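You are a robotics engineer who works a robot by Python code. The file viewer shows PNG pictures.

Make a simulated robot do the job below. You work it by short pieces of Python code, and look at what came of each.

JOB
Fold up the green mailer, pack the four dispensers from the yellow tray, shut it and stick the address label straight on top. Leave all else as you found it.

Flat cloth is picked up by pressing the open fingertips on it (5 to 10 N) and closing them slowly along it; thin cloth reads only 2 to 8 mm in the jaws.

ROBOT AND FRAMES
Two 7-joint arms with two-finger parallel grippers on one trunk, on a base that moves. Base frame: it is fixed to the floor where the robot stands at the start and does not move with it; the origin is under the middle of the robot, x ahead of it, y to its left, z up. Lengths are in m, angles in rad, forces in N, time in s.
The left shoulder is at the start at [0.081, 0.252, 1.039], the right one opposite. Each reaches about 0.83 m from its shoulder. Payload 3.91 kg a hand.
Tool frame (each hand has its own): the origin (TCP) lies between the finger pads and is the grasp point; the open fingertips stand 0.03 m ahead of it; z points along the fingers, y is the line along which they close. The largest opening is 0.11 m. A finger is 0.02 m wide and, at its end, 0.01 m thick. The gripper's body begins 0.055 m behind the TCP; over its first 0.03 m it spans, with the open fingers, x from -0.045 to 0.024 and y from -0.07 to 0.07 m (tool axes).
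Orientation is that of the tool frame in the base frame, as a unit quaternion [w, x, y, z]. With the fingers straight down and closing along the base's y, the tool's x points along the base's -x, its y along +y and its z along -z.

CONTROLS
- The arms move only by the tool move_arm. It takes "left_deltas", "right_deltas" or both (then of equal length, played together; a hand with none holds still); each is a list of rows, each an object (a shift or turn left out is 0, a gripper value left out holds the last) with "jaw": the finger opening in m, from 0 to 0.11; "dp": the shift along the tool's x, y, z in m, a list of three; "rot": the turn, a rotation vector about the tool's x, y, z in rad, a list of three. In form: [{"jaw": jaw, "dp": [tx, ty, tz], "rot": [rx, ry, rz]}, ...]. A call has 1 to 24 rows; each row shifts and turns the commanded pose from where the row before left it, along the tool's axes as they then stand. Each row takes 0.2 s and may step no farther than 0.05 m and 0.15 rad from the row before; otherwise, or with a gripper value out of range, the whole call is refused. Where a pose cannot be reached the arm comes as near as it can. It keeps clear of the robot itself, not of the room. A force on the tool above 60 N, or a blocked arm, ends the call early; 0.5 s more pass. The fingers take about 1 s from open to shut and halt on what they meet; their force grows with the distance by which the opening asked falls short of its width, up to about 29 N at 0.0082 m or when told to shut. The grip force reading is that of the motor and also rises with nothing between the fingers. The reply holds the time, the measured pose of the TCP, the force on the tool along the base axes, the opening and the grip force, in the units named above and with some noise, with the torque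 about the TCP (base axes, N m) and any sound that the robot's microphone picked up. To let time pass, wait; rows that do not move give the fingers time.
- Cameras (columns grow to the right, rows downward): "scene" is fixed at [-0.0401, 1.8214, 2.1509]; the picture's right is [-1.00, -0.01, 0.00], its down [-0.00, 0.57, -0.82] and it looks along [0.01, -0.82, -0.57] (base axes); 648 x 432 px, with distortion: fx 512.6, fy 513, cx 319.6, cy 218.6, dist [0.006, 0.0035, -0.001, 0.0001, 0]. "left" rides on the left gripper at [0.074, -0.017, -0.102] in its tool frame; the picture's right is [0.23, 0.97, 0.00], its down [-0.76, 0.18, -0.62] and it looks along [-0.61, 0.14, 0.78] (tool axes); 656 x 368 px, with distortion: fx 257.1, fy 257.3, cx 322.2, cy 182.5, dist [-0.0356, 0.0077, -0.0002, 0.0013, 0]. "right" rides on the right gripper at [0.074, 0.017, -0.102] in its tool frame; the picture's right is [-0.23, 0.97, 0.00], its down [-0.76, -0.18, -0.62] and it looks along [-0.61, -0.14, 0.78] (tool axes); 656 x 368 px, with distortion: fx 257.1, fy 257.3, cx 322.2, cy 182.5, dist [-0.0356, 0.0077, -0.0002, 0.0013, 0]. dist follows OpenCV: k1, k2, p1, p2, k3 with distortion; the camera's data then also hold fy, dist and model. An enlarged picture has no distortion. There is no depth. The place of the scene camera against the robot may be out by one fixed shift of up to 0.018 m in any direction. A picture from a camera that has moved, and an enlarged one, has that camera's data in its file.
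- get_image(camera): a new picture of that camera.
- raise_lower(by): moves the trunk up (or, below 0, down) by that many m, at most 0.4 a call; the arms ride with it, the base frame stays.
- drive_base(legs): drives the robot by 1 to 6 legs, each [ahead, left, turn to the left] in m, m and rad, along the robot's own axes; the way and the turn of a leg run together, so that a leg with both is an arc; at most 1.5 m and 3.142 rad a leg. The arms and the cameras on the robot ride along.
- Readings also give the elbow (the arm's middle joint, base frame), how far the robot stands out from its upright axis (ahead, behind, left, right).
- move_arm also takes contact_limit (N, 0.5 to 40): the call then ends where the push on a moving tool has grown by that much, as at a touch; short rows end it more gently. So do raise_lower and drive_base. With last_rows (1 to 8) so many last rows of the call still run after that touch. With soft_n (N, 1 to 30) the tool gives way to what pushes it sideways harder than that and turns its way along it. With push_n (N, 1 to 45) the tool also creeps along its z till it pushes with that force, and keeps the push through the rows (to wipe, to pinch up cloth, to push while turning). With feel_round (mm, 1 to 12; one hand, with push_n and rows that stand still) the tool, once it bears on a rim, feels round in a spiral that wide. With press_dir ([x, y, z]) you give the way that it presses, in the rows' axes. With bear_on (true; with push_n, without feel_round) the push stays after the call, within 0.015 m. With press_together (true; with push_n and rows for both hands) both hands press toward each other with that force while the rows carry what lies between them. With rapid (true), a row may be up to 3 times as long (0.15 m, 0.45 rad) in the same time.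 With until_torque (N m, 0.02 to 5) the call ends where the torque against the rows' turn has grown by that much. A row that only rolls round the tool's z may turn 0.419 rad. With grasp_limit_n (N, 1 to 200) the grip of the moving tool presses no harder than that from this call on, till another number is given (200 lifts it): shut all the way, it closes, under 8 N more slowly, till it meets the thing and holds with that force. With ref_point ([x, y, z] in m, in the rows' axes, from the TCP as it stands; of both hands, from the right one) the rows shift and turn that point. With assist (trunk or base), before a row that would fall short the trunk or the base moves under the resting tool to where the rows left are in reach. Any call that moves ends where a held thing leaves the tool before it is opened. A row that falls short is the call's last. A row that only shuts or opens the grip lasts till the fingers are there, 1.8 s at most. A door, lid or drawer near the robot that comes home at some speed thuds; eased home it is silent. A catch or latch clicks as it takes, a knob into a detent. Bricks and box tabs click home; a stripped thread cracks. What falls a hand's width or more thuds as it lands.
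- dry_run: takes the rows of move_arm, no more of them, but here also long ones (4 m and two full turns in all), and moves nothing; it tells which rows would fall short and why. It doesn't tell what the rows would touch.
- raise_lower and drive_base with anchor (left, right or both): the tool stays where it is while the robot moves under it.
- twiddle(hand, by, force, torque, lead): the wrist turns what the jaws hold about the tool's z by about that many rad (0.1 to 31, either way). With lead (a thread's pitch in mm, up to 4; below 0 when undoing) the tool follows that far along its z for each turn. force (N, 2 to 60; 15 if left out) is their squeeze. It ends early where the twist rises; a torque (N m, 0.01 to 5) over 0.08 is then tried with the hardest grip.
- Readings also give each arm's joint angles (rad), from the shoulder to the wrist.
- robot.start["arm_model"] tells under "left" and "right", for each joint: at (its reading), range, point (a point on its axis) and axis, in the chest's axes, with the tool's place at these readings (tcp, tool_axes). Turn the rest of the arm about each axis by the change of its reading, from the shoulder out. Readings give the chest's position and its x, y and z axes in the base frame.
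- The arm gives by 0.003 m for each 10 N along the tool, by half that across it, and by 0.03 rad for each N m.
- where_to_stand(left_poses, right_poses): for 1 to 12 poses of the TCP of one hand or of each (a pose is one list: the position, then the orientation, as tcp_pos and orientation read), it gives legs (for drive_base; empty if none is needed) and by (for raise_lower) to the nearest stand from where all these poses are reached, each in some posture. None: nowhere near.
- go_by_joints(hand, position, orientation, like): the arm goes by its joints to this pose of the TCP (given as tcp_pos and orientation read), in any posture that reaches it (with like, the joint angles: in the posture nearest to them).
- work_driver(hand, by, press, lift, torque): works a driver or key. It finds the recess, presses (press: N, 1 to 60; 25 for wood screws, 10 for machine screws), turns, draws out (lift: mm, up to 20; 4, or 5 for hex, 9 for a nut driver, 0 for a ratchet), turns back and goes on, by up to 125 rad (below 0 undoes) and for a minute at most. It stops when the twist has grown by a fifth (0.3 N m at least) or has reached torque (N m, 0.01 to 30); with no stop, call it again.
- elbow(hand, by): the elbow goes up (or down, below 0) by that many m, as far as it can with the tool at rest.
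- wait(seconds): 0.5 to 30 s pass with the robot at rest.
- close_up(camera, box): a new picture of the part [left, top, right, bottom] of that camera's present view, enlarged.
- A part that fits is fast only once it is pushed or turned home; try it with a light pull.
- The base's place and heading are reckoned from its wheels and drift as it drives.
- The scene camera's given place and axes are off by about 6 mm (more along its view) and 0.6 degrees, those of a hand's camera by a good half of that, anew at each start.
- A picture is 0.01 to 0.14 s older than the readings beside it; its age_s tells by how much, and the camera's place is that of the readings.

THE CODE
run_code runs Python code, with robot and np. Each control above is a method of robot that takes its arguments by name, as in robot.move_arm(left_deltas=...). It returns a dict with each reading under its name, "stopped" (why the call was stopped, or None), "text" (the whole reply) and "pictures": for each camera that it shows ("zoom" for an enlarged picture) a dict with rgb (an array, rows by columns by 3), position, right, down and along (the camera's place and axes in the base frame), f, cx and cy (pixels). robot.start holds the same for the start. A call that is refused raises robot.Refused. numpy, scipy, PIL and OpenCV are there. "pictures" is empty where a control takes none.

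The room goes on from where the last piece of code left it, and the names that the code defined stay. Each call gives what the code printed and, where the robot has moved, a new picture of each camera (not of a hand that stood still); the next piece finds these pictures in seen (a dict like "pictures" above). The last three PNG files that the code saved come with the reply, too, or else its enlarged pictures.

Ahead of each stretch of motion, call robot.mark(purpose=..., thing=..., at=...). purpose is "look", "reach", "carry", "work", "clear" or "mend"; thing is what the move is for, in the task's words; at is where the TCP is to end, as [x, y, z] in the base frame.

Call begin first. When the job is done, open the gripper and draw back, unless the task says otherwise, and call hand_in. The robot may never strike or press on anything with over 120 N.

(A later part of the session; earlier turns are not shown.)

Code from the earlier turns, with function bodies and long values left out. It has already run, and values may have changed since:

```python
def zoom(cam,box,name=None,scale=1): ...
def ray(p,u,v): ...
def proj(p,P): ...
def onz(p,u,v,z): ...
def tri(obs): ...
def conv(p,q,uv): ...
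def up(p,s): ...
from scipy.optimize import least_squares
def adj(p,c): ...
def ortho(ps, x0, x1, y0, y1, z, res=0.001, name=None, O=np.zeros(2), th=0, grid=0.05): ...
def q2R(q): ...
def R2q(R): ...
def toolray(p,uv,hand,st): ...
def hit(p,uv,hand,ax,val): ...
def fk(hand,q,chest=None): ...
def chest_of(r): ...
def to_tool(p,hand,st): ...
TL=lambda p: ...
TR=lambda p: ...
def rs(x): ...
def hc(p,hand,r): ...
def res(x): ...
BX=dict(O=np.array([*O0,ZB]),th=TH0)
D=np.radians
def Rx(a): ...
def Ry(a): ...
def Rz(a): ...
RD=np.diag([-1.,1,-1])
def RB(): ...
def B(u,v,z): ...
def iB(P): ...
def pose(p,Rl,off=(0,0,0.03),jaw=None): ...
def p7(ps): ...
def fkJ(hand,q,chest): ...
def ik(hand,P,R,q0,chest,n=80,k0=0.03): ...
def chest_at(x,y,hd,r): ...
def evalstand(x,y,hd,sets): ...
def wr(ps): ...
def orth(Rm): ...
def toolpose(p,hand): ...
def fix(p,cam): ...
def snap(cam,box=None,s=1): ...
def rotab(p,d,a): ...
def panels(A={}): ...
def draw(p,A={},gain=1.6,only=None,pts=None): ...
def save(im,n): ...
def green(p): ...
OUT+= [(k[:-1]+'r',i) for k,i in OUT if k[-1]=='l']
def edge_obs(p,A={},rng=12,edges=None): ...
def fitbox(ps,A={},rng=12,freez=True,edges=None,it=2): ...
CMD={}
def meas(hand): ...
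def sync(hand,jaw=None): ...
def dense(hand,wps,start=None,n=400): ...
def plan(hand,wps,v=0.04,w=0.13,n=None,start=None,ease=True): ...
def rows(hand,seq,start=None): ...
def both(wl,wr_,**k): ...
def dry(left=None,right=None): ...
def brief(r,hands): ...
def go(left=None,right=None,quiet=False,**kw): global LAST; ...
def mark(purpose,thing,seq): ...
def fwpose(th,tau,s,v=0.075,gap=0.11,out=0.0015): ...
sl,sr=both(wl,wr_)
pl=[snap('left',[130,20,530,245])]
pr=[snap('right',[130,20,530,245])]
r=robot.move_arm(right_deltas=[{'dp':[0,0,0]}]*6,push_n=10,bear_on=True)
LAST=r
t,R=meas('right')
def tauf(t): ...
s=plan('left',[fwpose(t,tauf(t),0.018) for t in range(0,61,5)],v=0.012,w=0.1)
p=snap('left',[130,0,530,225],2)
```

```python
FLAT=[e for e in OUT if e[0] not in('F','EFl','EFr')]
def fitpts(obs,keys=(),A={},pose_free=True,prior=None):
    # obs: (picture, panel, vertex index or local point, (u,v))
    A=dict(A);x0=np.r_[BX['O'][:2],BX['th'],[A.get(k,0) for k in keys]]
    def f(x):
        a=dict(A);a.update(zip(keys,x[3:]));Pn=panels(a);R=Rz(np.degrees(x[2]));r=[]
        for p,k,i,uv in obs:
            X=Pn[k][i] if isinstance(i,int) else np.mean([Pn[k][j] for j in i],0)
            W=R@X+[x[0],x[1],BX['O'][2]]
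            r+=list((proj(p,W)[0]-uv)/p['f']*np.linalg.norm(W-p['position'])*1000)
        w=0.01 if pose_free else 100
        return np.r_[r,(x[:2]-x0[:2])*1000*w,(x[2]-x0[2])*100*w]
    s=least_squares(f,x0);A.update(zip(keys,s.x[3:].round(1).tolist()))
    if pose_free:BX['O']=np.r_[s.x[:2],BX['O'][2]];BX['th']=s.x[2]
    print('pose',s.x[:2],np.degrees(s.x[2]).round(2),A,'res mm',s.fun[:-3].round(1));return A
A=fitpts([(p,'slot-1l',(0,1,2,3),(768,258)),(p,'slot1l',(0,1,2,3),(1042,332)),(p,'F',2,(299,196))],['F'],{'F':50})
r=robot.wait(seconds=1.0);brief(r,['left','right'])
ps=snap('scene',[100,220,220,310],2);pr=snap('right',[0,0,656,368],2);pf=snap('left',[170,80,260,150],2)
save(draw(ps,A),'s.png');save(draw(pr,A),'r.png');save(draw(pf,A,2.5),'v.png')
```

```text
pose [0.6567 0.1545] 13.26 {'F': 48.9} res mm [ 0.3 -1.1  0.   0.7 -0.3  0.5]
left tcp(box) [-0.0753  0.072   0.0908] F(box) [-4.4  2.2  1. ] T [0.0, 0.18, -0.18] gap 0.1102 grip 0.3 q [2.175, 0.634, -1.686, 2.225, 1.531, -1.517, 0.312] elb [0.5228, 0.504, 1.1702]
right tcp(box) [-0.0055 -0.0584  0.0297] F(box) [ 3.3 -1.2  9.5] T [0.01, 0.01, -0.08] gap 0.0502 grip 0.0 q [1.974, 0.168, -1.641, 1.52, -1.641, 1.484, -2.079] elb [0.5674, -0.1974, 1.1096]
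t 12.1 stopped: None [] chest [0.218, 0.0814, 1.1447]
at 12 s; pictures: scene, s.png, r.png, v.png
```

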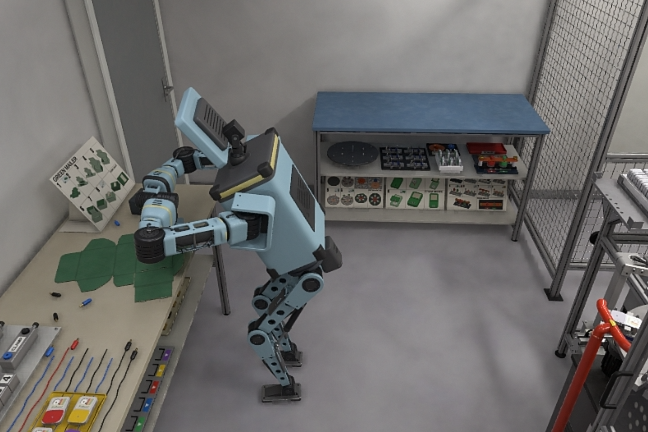

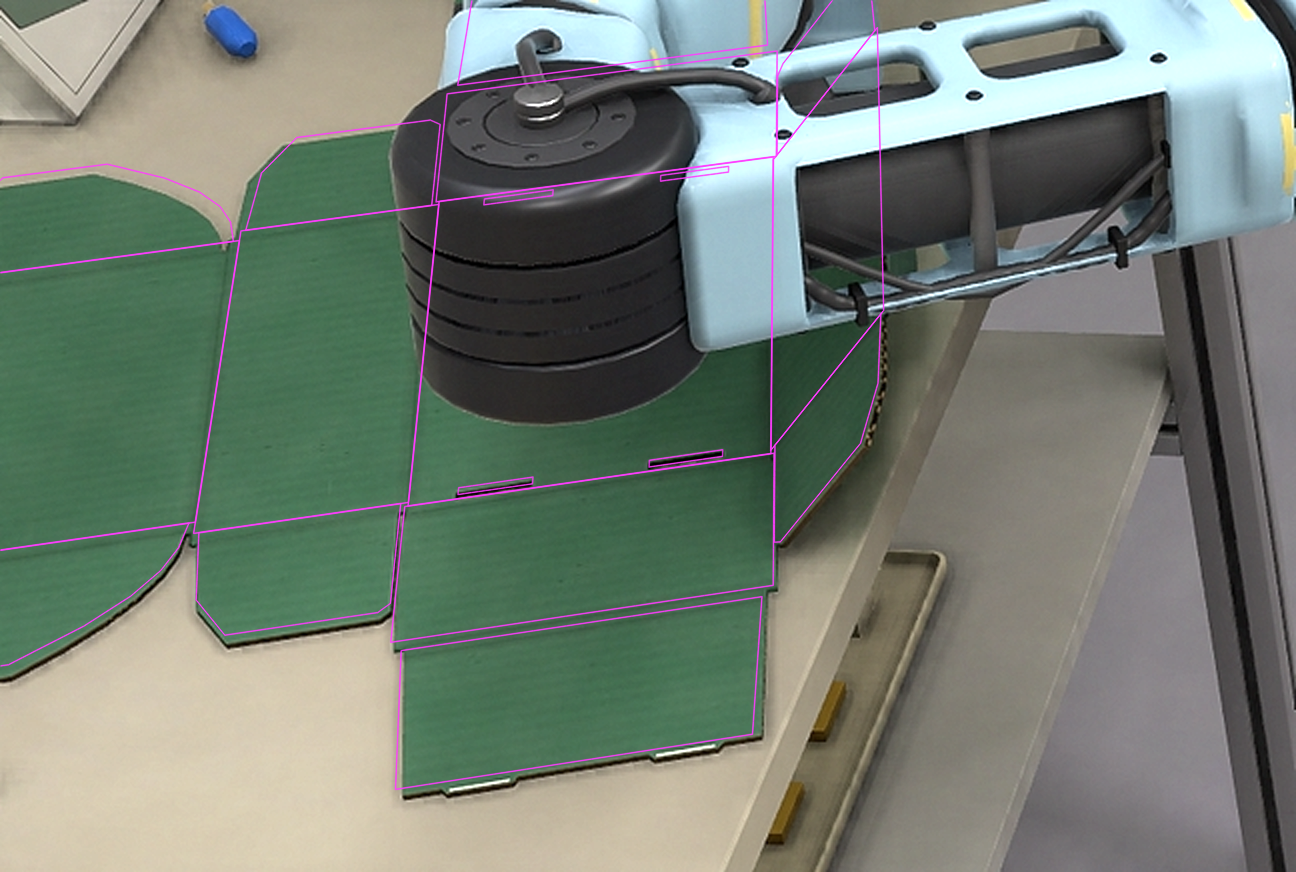

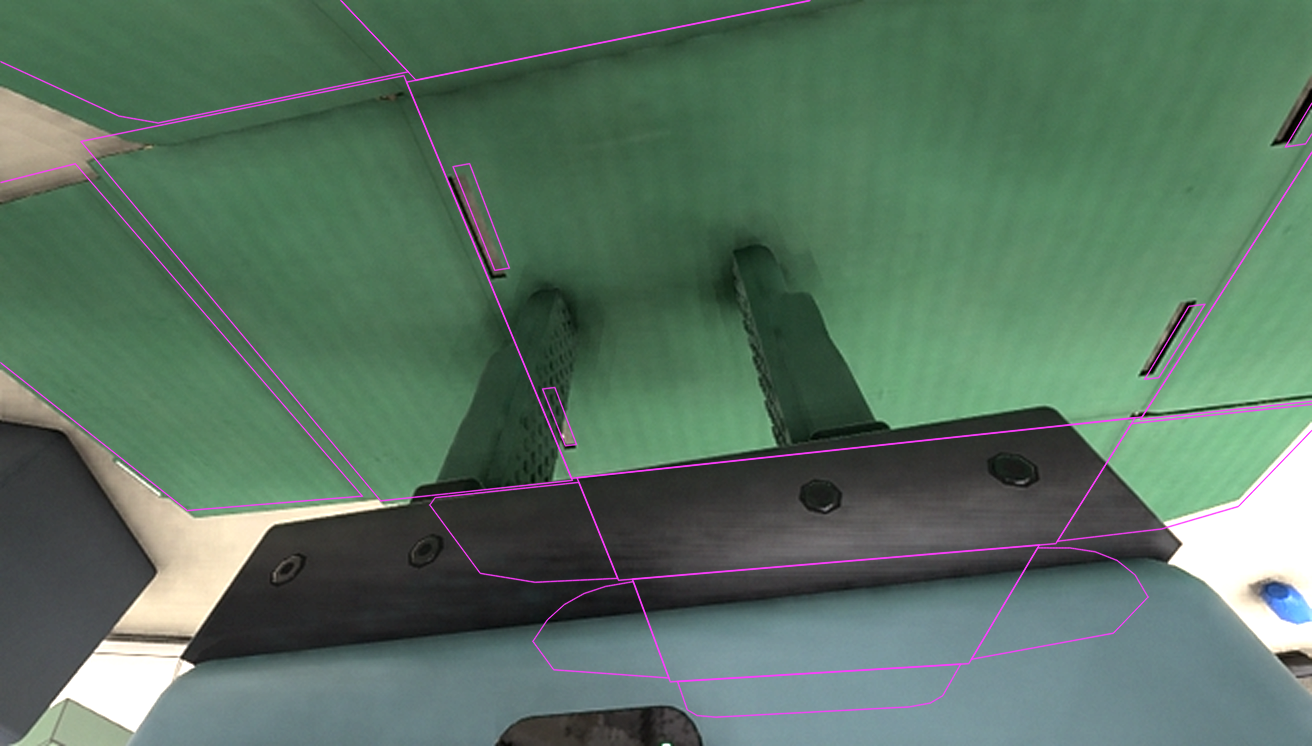

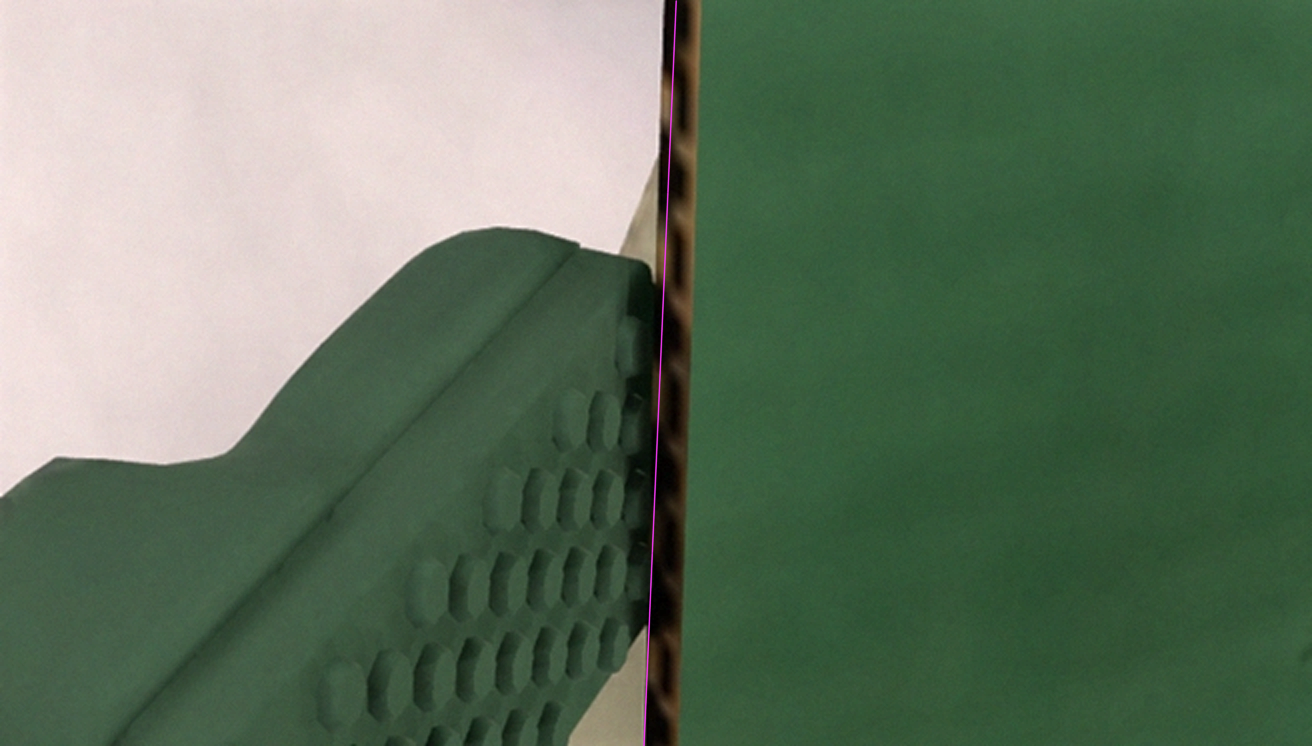

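```python
robot.mark(purpose='work',thing='green mailer front wall',at=[float(x) for x in B(-0.005,-0.06,0.03)])
r=robot.move_arm(right_deltas=[{'dp':[0,0,0]}]*3,push_n=22,bear_on=True);brief(r,['right'])
BX['O'][:2]=[0.6563,0.1552];BX['th']=D(13.2)
def sf(t):return float(np.interp(t,[72,92],[0.007,0.013]))
def tauf(t):return float(np.interp(t,[49,112],[6.8,-3]))
s=plan('left',[fwpose(t,tauf(t),sf(t),v=0.073,out=0) for t in range(52,113,5)],v=0.012,w=0.1)
print(len(s));mark('work','green mailer front wall',s)
go(s)
r=robot.wait(seconds=0.6);brief(r,['left','right'])
p=snap('left',[130,0,530,225],2);save(draw(p,{'F':112}),'v.png')
```

```text
right tcp(box) [-0.0056 -0.0584  0.0296] F(box) [ 1.5 -1.1 22.4] T [-0.06, 0.07, -0.13] gap 0.0502 grip 0.0 q [1.972, 0.168, -1.641, 1.518, -1.642, 1.482, -2.082] elb [0.5674, -0.1974, 1.1096]
t 12.9 stopped: None ["right joints allow a turn about the tool's z of: [5.061, -0.873]"] chest [0.2158, 0.0815, 1.1442]
9
left tcp(box) [0.0066 0.0742 0.094 ] F(box) [-2.   1.8  1.6] T [0.01, 0.18, -0.07] gap 0.1102 grip 0.0 q [2.142, 0.637, -1.658, 1.848, 1.7, -1.536, -0.136] elb [0.5197, 0.5079, 1.1607]
t 15.0 stopped: None ["left joints allow a turn about the tool's z of: [2.793, -2.443]"] chest [0.2162, 0.0815, 1.1437]
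left meas-cmd (box mm) [-0.7  1.3  2.1] rot deg [0.34 0.54 0.04]
left tcp(box) [0.0065 0.0742 0.0942] F(box) [-1.7  1.4  1.9] T [0.0, 0.16, -0.07] gap 0.1102 grip 0.0 q [2.142, 0.637, -1.658, 1.85, 1.698, -1.536, -0.134] elb [0.5197, 0.5079, 1.1607]
right tcp(box) [-0.0052 -0.0592  0.0296] F(box) [ 1.5 -0.2 21.5] T [-0.02, 0.1, -0.08] gap 0.0502 grip 0.0 q [1.974, 0.168, -1.641, 1.518, -1.641, 1.482, -2.08] elb [0.5674, -0.1974, 1.1096]
t 15.6 stopped: None [] chest [0.2161, 0.0816, 1.1437]
at 16 s; pictures: scene, left, v.png
```

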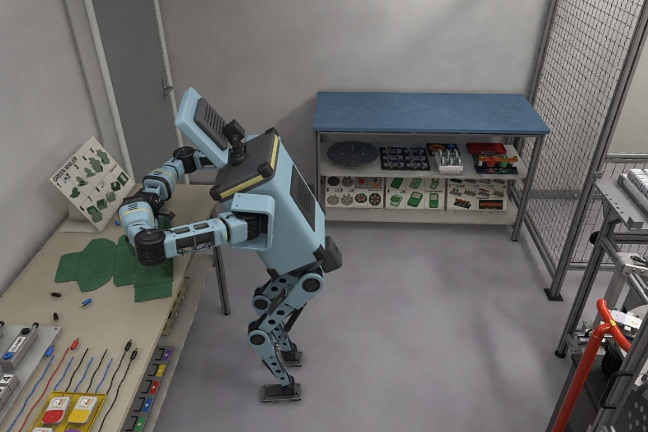

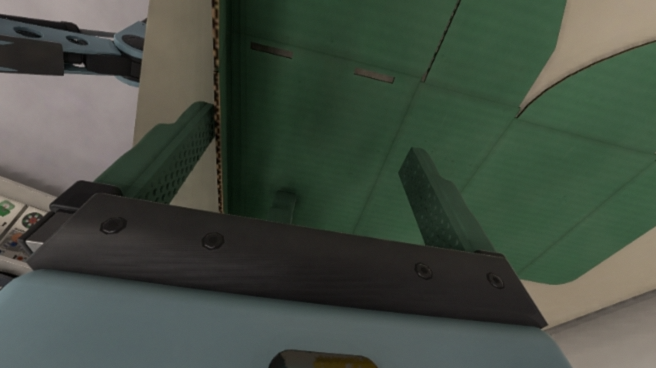

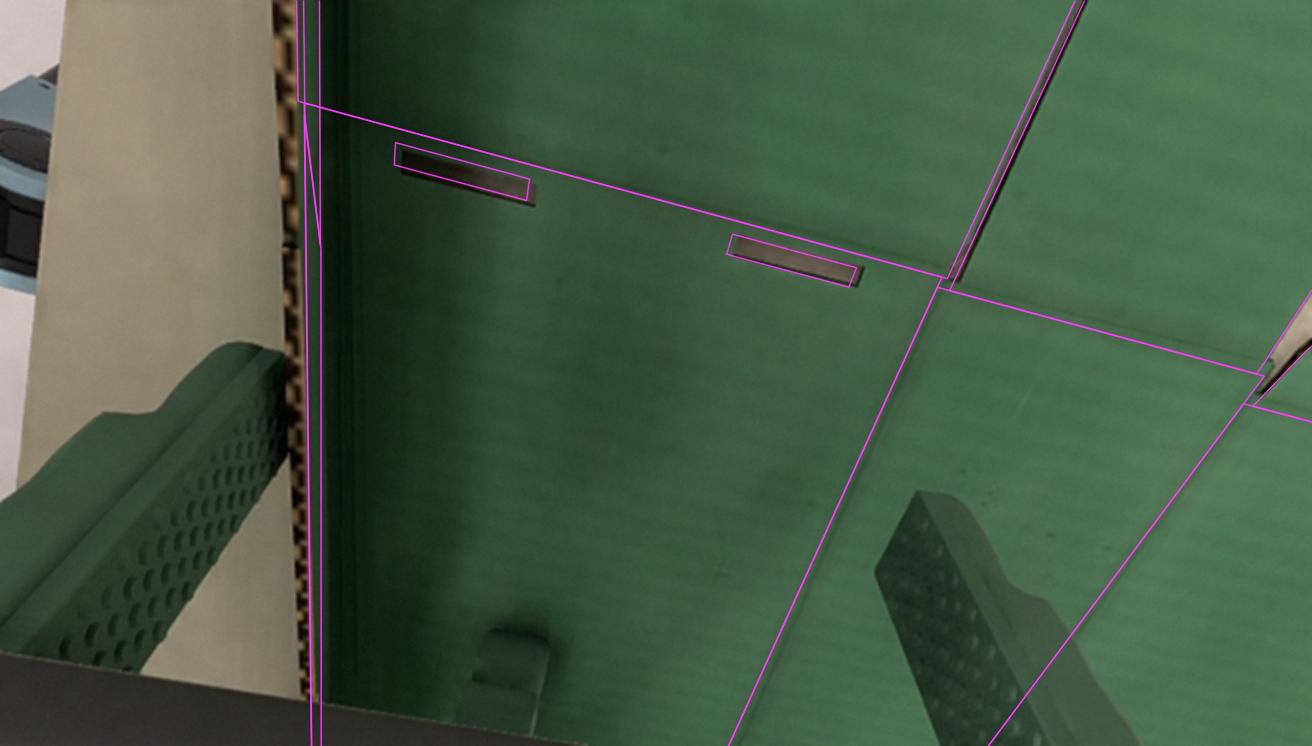

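```python
p112=p
s=plan('left',[fwpose(t,-1,0.012,v=0.0745,out=0) for t in (100,88,74)],v=0.015,w=0.1)
mark('clear','green mailer front wall',s);go(s)
p=snap('left',[100,0,500,225],2);save(draw(p,{'F':85}),'v.png')
```

```text
left tcp(box) [-0.0403  0.0742  0.0978] F(box) [-1.   0.   0.9] T [-0.03, 0.08, -0.06] gap 0.1102 grip 0.1 q [2.159, 0.667, -1.663, 2.053, 1.662, -1.508, 0.037] elb [0.5132, 0.5137, 1.1667]
t 17.7 stopped: None ["left joints allow a turn about the tool's z of: [2.793, -2.793]"] chest [0.2173, 0.0804, 1.1452]
left meas-cmd (box mm) [1.7 1.2 1.8] rot deg [-0.07 -0.22 -0.12]
at 18 s; pictures: scene, left, v.png
```

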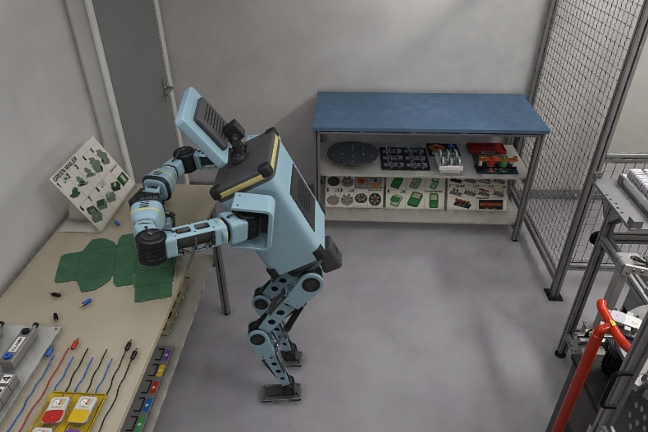

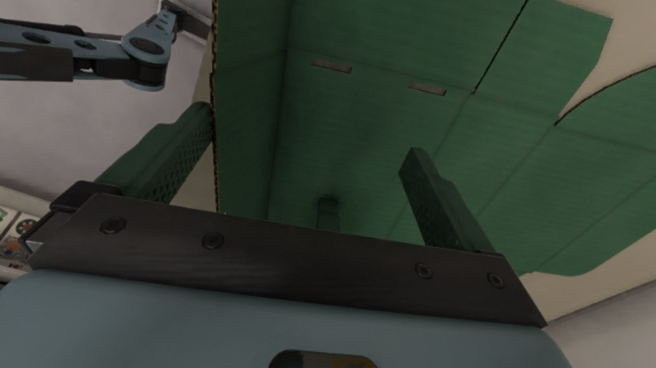

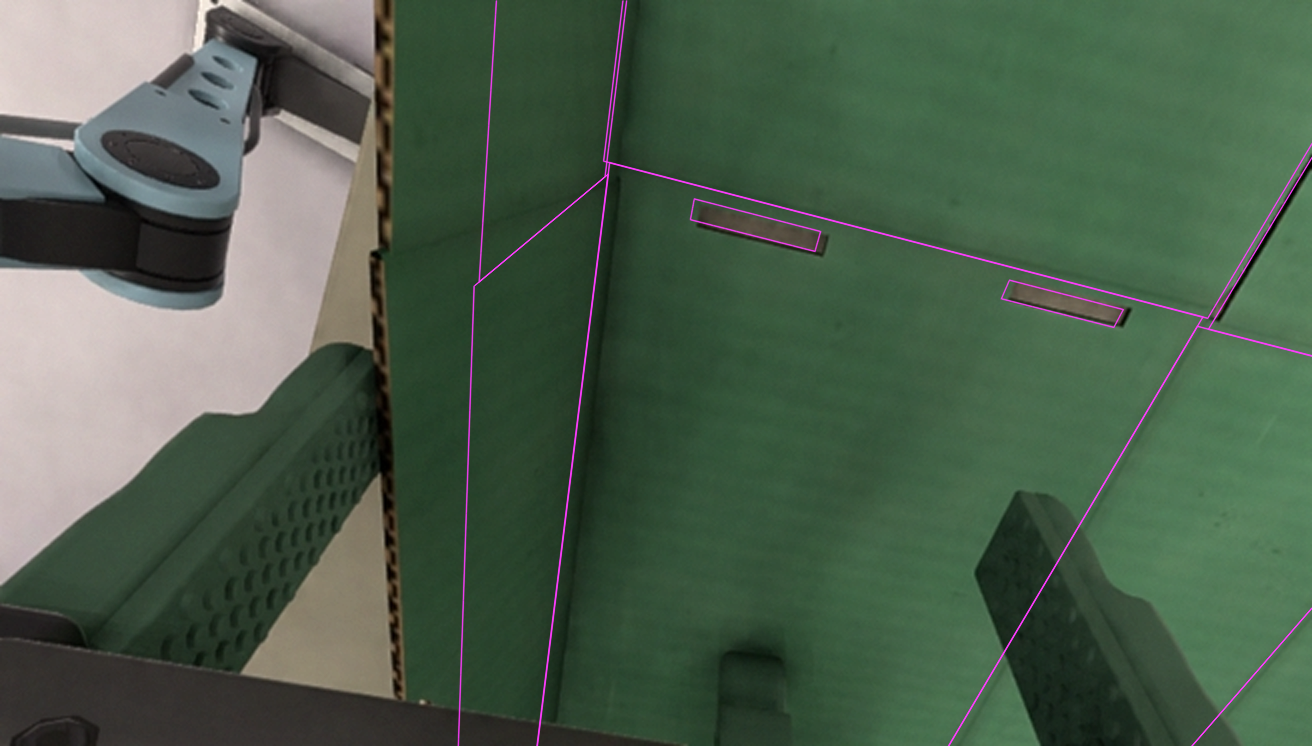

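```python
p74=p
s=plan('left',[fwpose(t,ta,0.012,v=0.0745,out=0.0005) for t,ta in ((66,1),(58,3),(50,5))],v=0.015,w=0.1)
mark('clear','green mailer front wall',s);go(s)
p=snap('left',[100,0,500,225],2);save(draw(p,{'F':55}),'v.png')
```

```text
left tcp(box) [-0.0742  0.0746  0.0852] F(box) [0.5 1.  0.3] T [-0.01, 0.0, 0.02] gap 0.1102 grip 0.1 q [2.155, 0.658, -1.691, 2.224, 1.527, -1.494, 0.225] elb [0.5162, 0.5143, 1.1649]
t 19.0 stopped: None ["left joints allow a turn about the tool's z of: [3.142, -2.793]"] chest [0.2174, 0.0803, 1.1452]
left meas-cmd (box mm) [-0.4  1.1 -0.2] rot deg [-0.01 -0.12 -0.03]
at 19 s; pictures: scene, left, v.png
```

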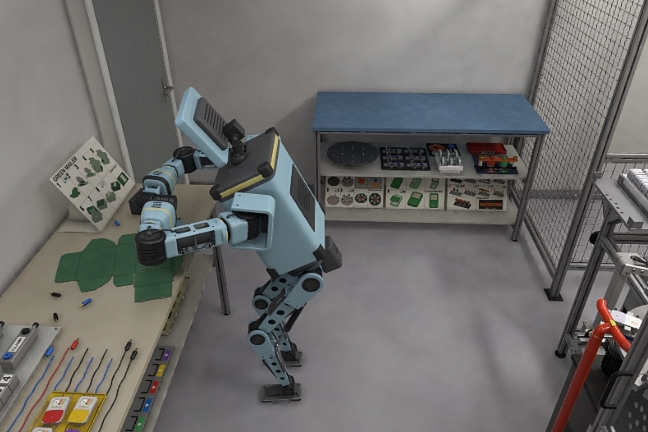

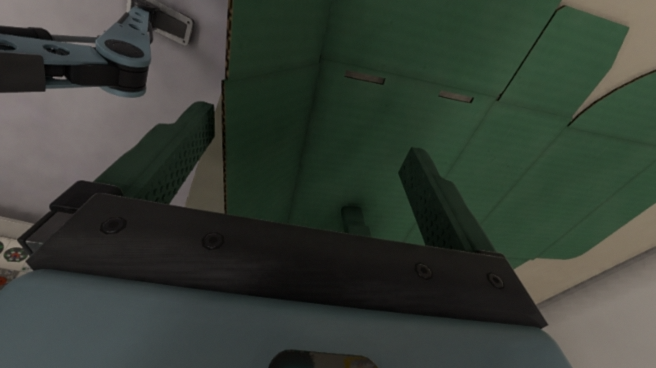

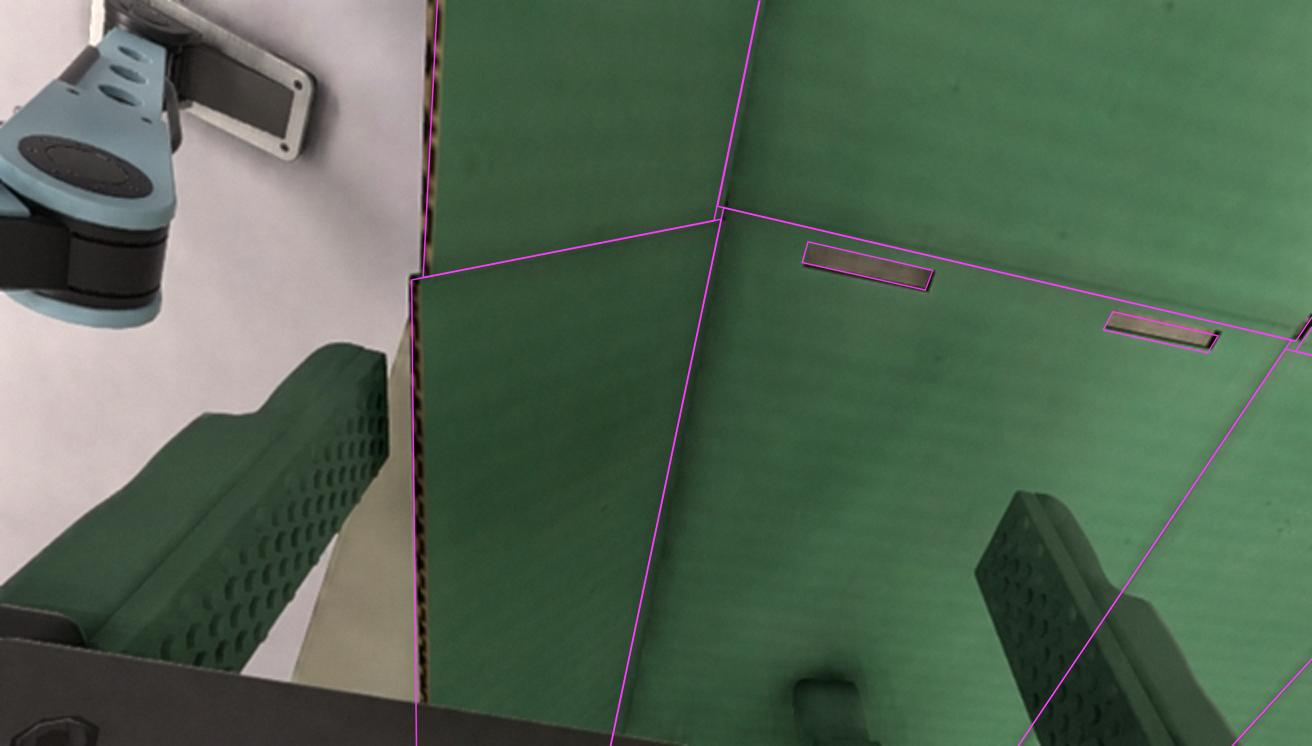

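```python
p50=p
A=fitpts([(p,'slot-1l',(0,1,2,3),(869,269)),(p,'slot1l',(0,1,2,3),(1163,335)),(p,'F',2,(421,277))],['F'],{'F':55},pose_free=True)
BX['O'][:2]=[0.6565,0.1548];BX['th']=D(13.15)
def release(hand):
    # the commanded pose is unknown after a push: read it from the force and the arm's give
    t,R=meas(hand);F=np.array(LAST[hand+'_wrist_force']);fz=F@R[:,2]
    CMD[hand]=(t-R[:,2]*fz*0.0003,R,CMD[hand][2])
release('right');print(iB(CMD['right'][0]))
s=plan('right',[pose((-0.003,-0.059,0.006),RD),pose((0.014,-0.06,0.009),RD),pose((0.031,-0.06,0.005),RD)],v=0.015)
mark('reach','green mailer bottom',s);go(right=s)
```

```text
pose [0.6565 0.1549] 12.81 {'F': 55.4} res mm [ 0.4 -0.4 -0.3  0.1 -0.1  0.3]
[-0.0068 -0.0607  0.0227]
right tcp(box) [ 0.0312 -0.0603  0.0307] F(box) [ 0.6 -0.2 -0.2] T [0.01, -0.01, 0.04] gap 0.0502 grip 0.0 q [1.967, 0.099, -1.628, 1.321, -1.616, 1.494, -2.15] elb [0.5687, -0.1737, 1.1112]
t 20.4 stopped: None ["right joints allow a turn about the tool's z of: [5.061, -0.698]"] chest [0.2195, 0.0819, 1.1449]
right meas-cmd (box mm) [-0.8 -1.7 -4. ] rot deg [0.15 0.5  0.23]
at 20 s; pictures: scene, right
```

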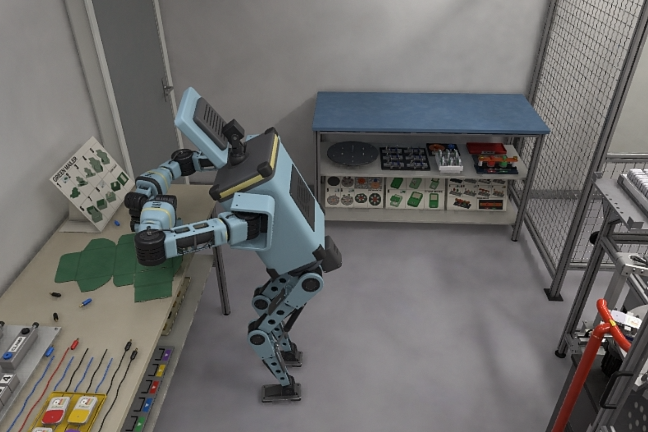

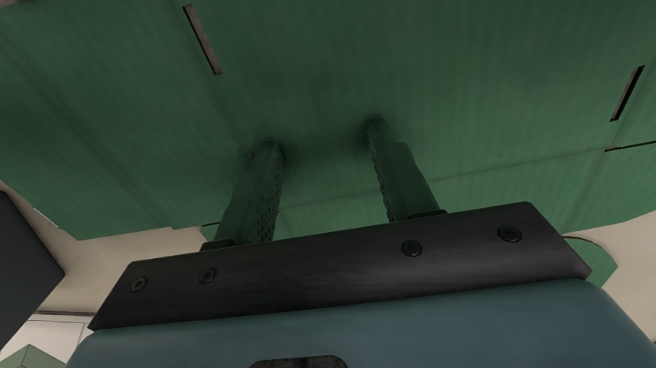

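```python
robot.mark(purpose='work',thing='green mailer front wall',at=[float(x) for x in B(0.031,-0.06,0.03)])
r=robot.move_arm(right_deltas=[{'dp':[0,0,0]}]*4,push_n=20,bear_on=True);LAST=r;brief(r,['right'])
p=snap('left',[100,0,500,225],2);save(draw(p,{'F':55.4}),'v0.png')
def tauf(t):return float(np.interp(t,[50,112],[5,-3]))
s=plan('left',[fwpose(t,tauf(t),0.012,v=0.073,out=0) for t in range(57,148,10)],v=0.02,w=0.1)
mark('work','green mailer front wall',s);go(s)
p147=snap('left',[100,0,500,225],2);save(draw(p147,{'F':145}),'v1.png')
s=plan('left',[fwpose(t,tauf(t),0.012,v=0.073,out=0) for t in range(137,66,-10)],v=0.022,w=0.1)
mark('clear','green mailer front wall',s);go(s)
p=snap('left',[100,0,500,225],2);save(draw(p,{'F':80}),'v2.png')
```

```text
right tcp(box) [ 0.0309 -0.0592  0.0285] F(box) [-2.5 -1.5 21.6] T [-0.18, 0.04, 0.02] gap 0.0502 grip 0.1 q [1.963, 0.098, -1.63, 1.318, -1.625, 1.489, -2.149] elb [0.5693, -0.1734, 1.1078]
t 21.3 stopped: None ["right joints allow a turn about the tool's z of: [5.411, -0.698]"] chest [0.2174, 0.0807, 1.1461]
left tcp(box) [0.041  0.0734 0.0713] F(box) [-2.6 -2.   8.1] T [-0.15, 0.57, 0.16] gap 0.1102 grip 0.0 q [2.1, 0.607, -1.677, 1.71, 1.672, -1.506, -0.246] elb [0.528, 0.4961, 1.1436]
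t 23.4 stopped: None ["left joints allow a turn about the tool's z of: [2.618, -2.443]"] chest [0.217, 0.0797, 1.1425]
left meas-cmd (box mm) [-0.7 -0.9  3.5] rot deg [-0.1   0.72  0.02]
left tcp(box) [-0.0543  0.0746  0.0981] F(box) [-0.1  0.1  0.6] T [-0.05, 0.0, -0.01] gap 0.1102 grip 0.1 q [2.147, 0.663, -1.66, 2.133, 1.578, -1.51, 0.124] elb [0.5153, 0.514, 1.1675]
t 25.5 stopped: None ["left joints allow a turn about the tool's z of: [3.142, -2.793]"] chest [0.2163, 0.081, 1.1476]
left meas-cmd (box mm) [-0.3  1.3  1.9] rot deg [-0.18 -0.42 -0.25]
at 25 s; pictures: scene, left, v0.png, v1.png, v2.png
```

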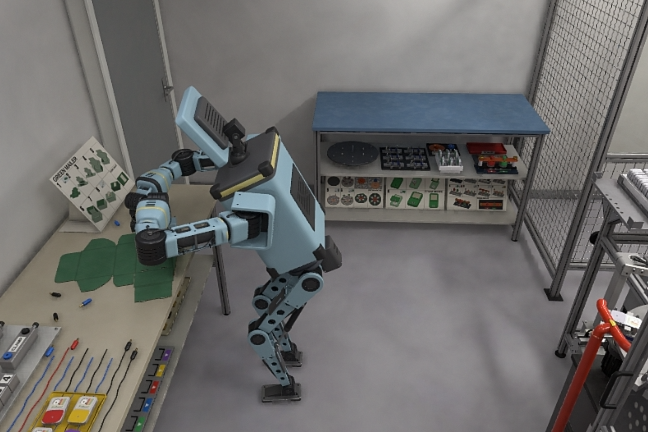

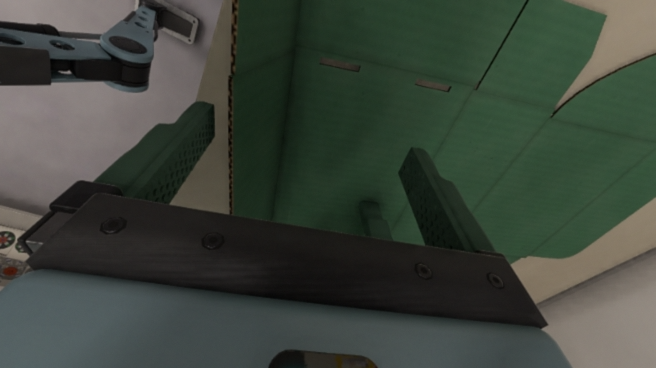

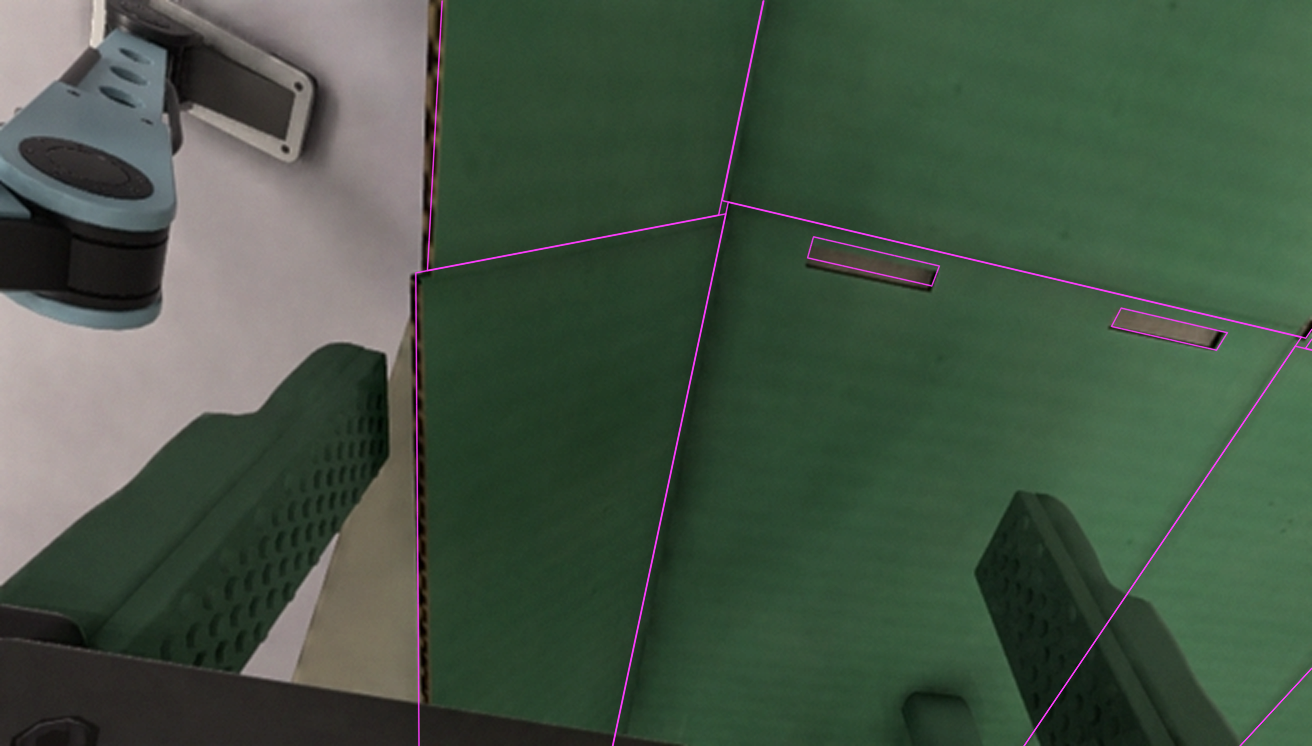

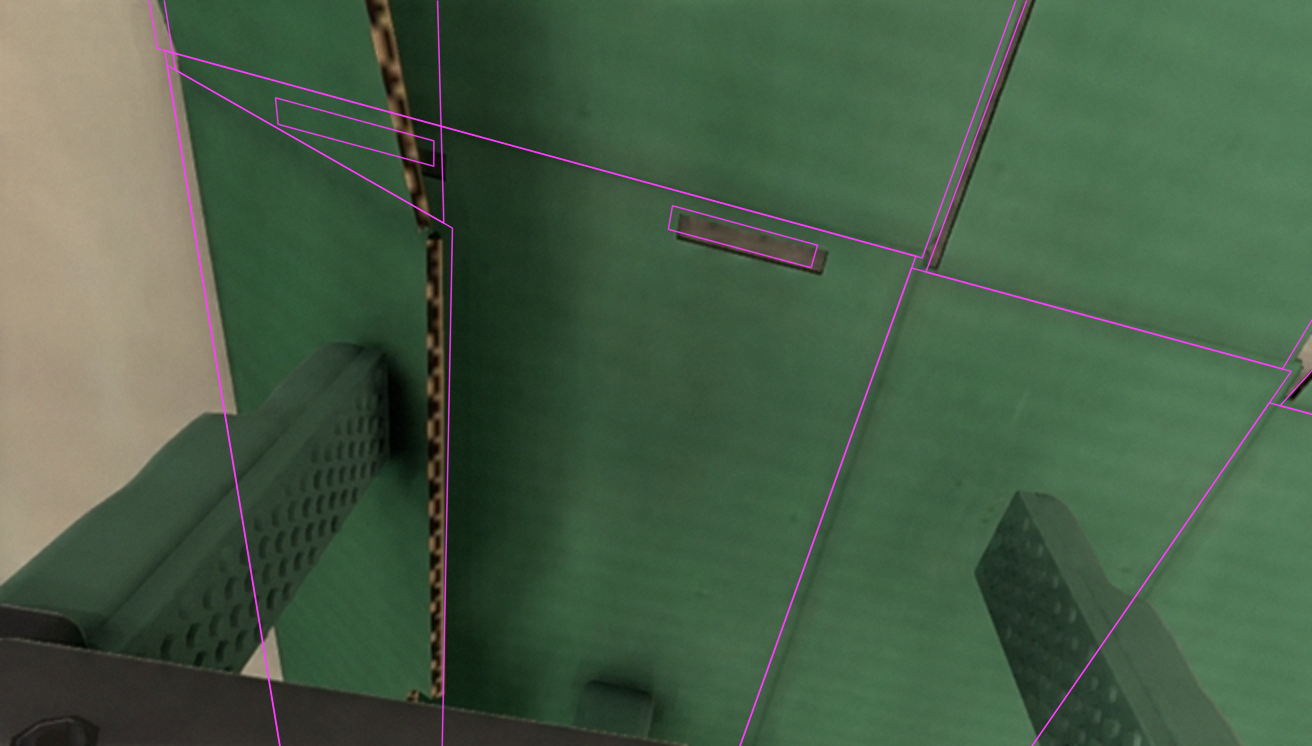

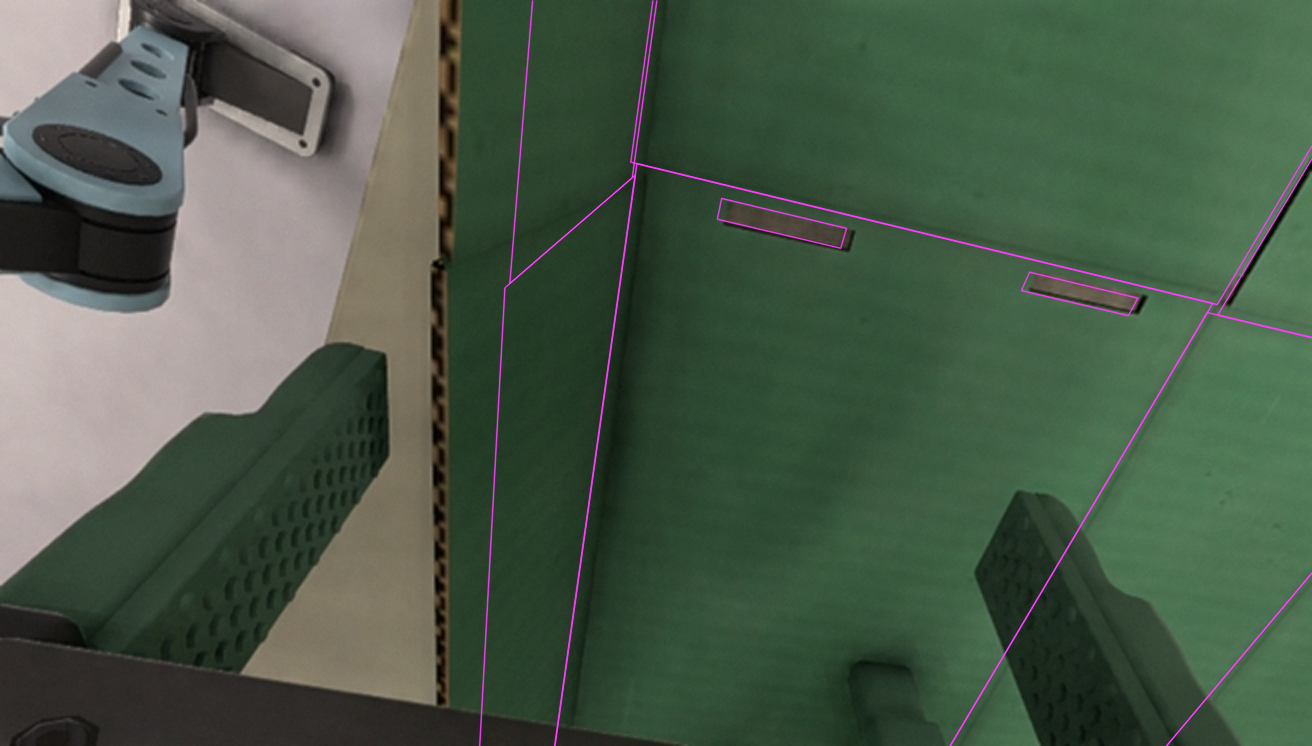

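```python
b0=dict(BX)
A=fitpts([(p147,'slot1l',(0,1,2,3),(752,243)),(p147,'base',2,(921,268)),(p147,'B',2,(1290,380)),(p147,'F',2,(441,238))],['F'],{'F':140})
A=fitpts([(p,'slot-1l',(0,1,2,3),(786,227)),(p,'slot1l',(0,1,2,3),(1088,295)),(p,'F',2,(446,262))],['F'],{'F':75})
BX.update(b0)
ps=snap('scene',[140,235,210,305],2);save(draw(ps,None),'s.png')
pz=snap('left',[230,0,370,100],2);save(draw(pz,None,2.5),'z.png')
pr=snap('right',[0,0,656,368],2);save(draw(pr,A),'r.png')
```

```text
pose [0.6576 0.1542] 12.71 {'F': 142.4} res mm [-0.6  0.4  0.  -0.6  0.5  0.5 -0.  -0.1]
pose [0.6578 0.1552] 12.98 {'F': 72.9} res mm [ 0.8 -0.7 -0.6  0.1 -0.2  0.5]
at 25 s; pictures: s.png, z.png, r.png
```

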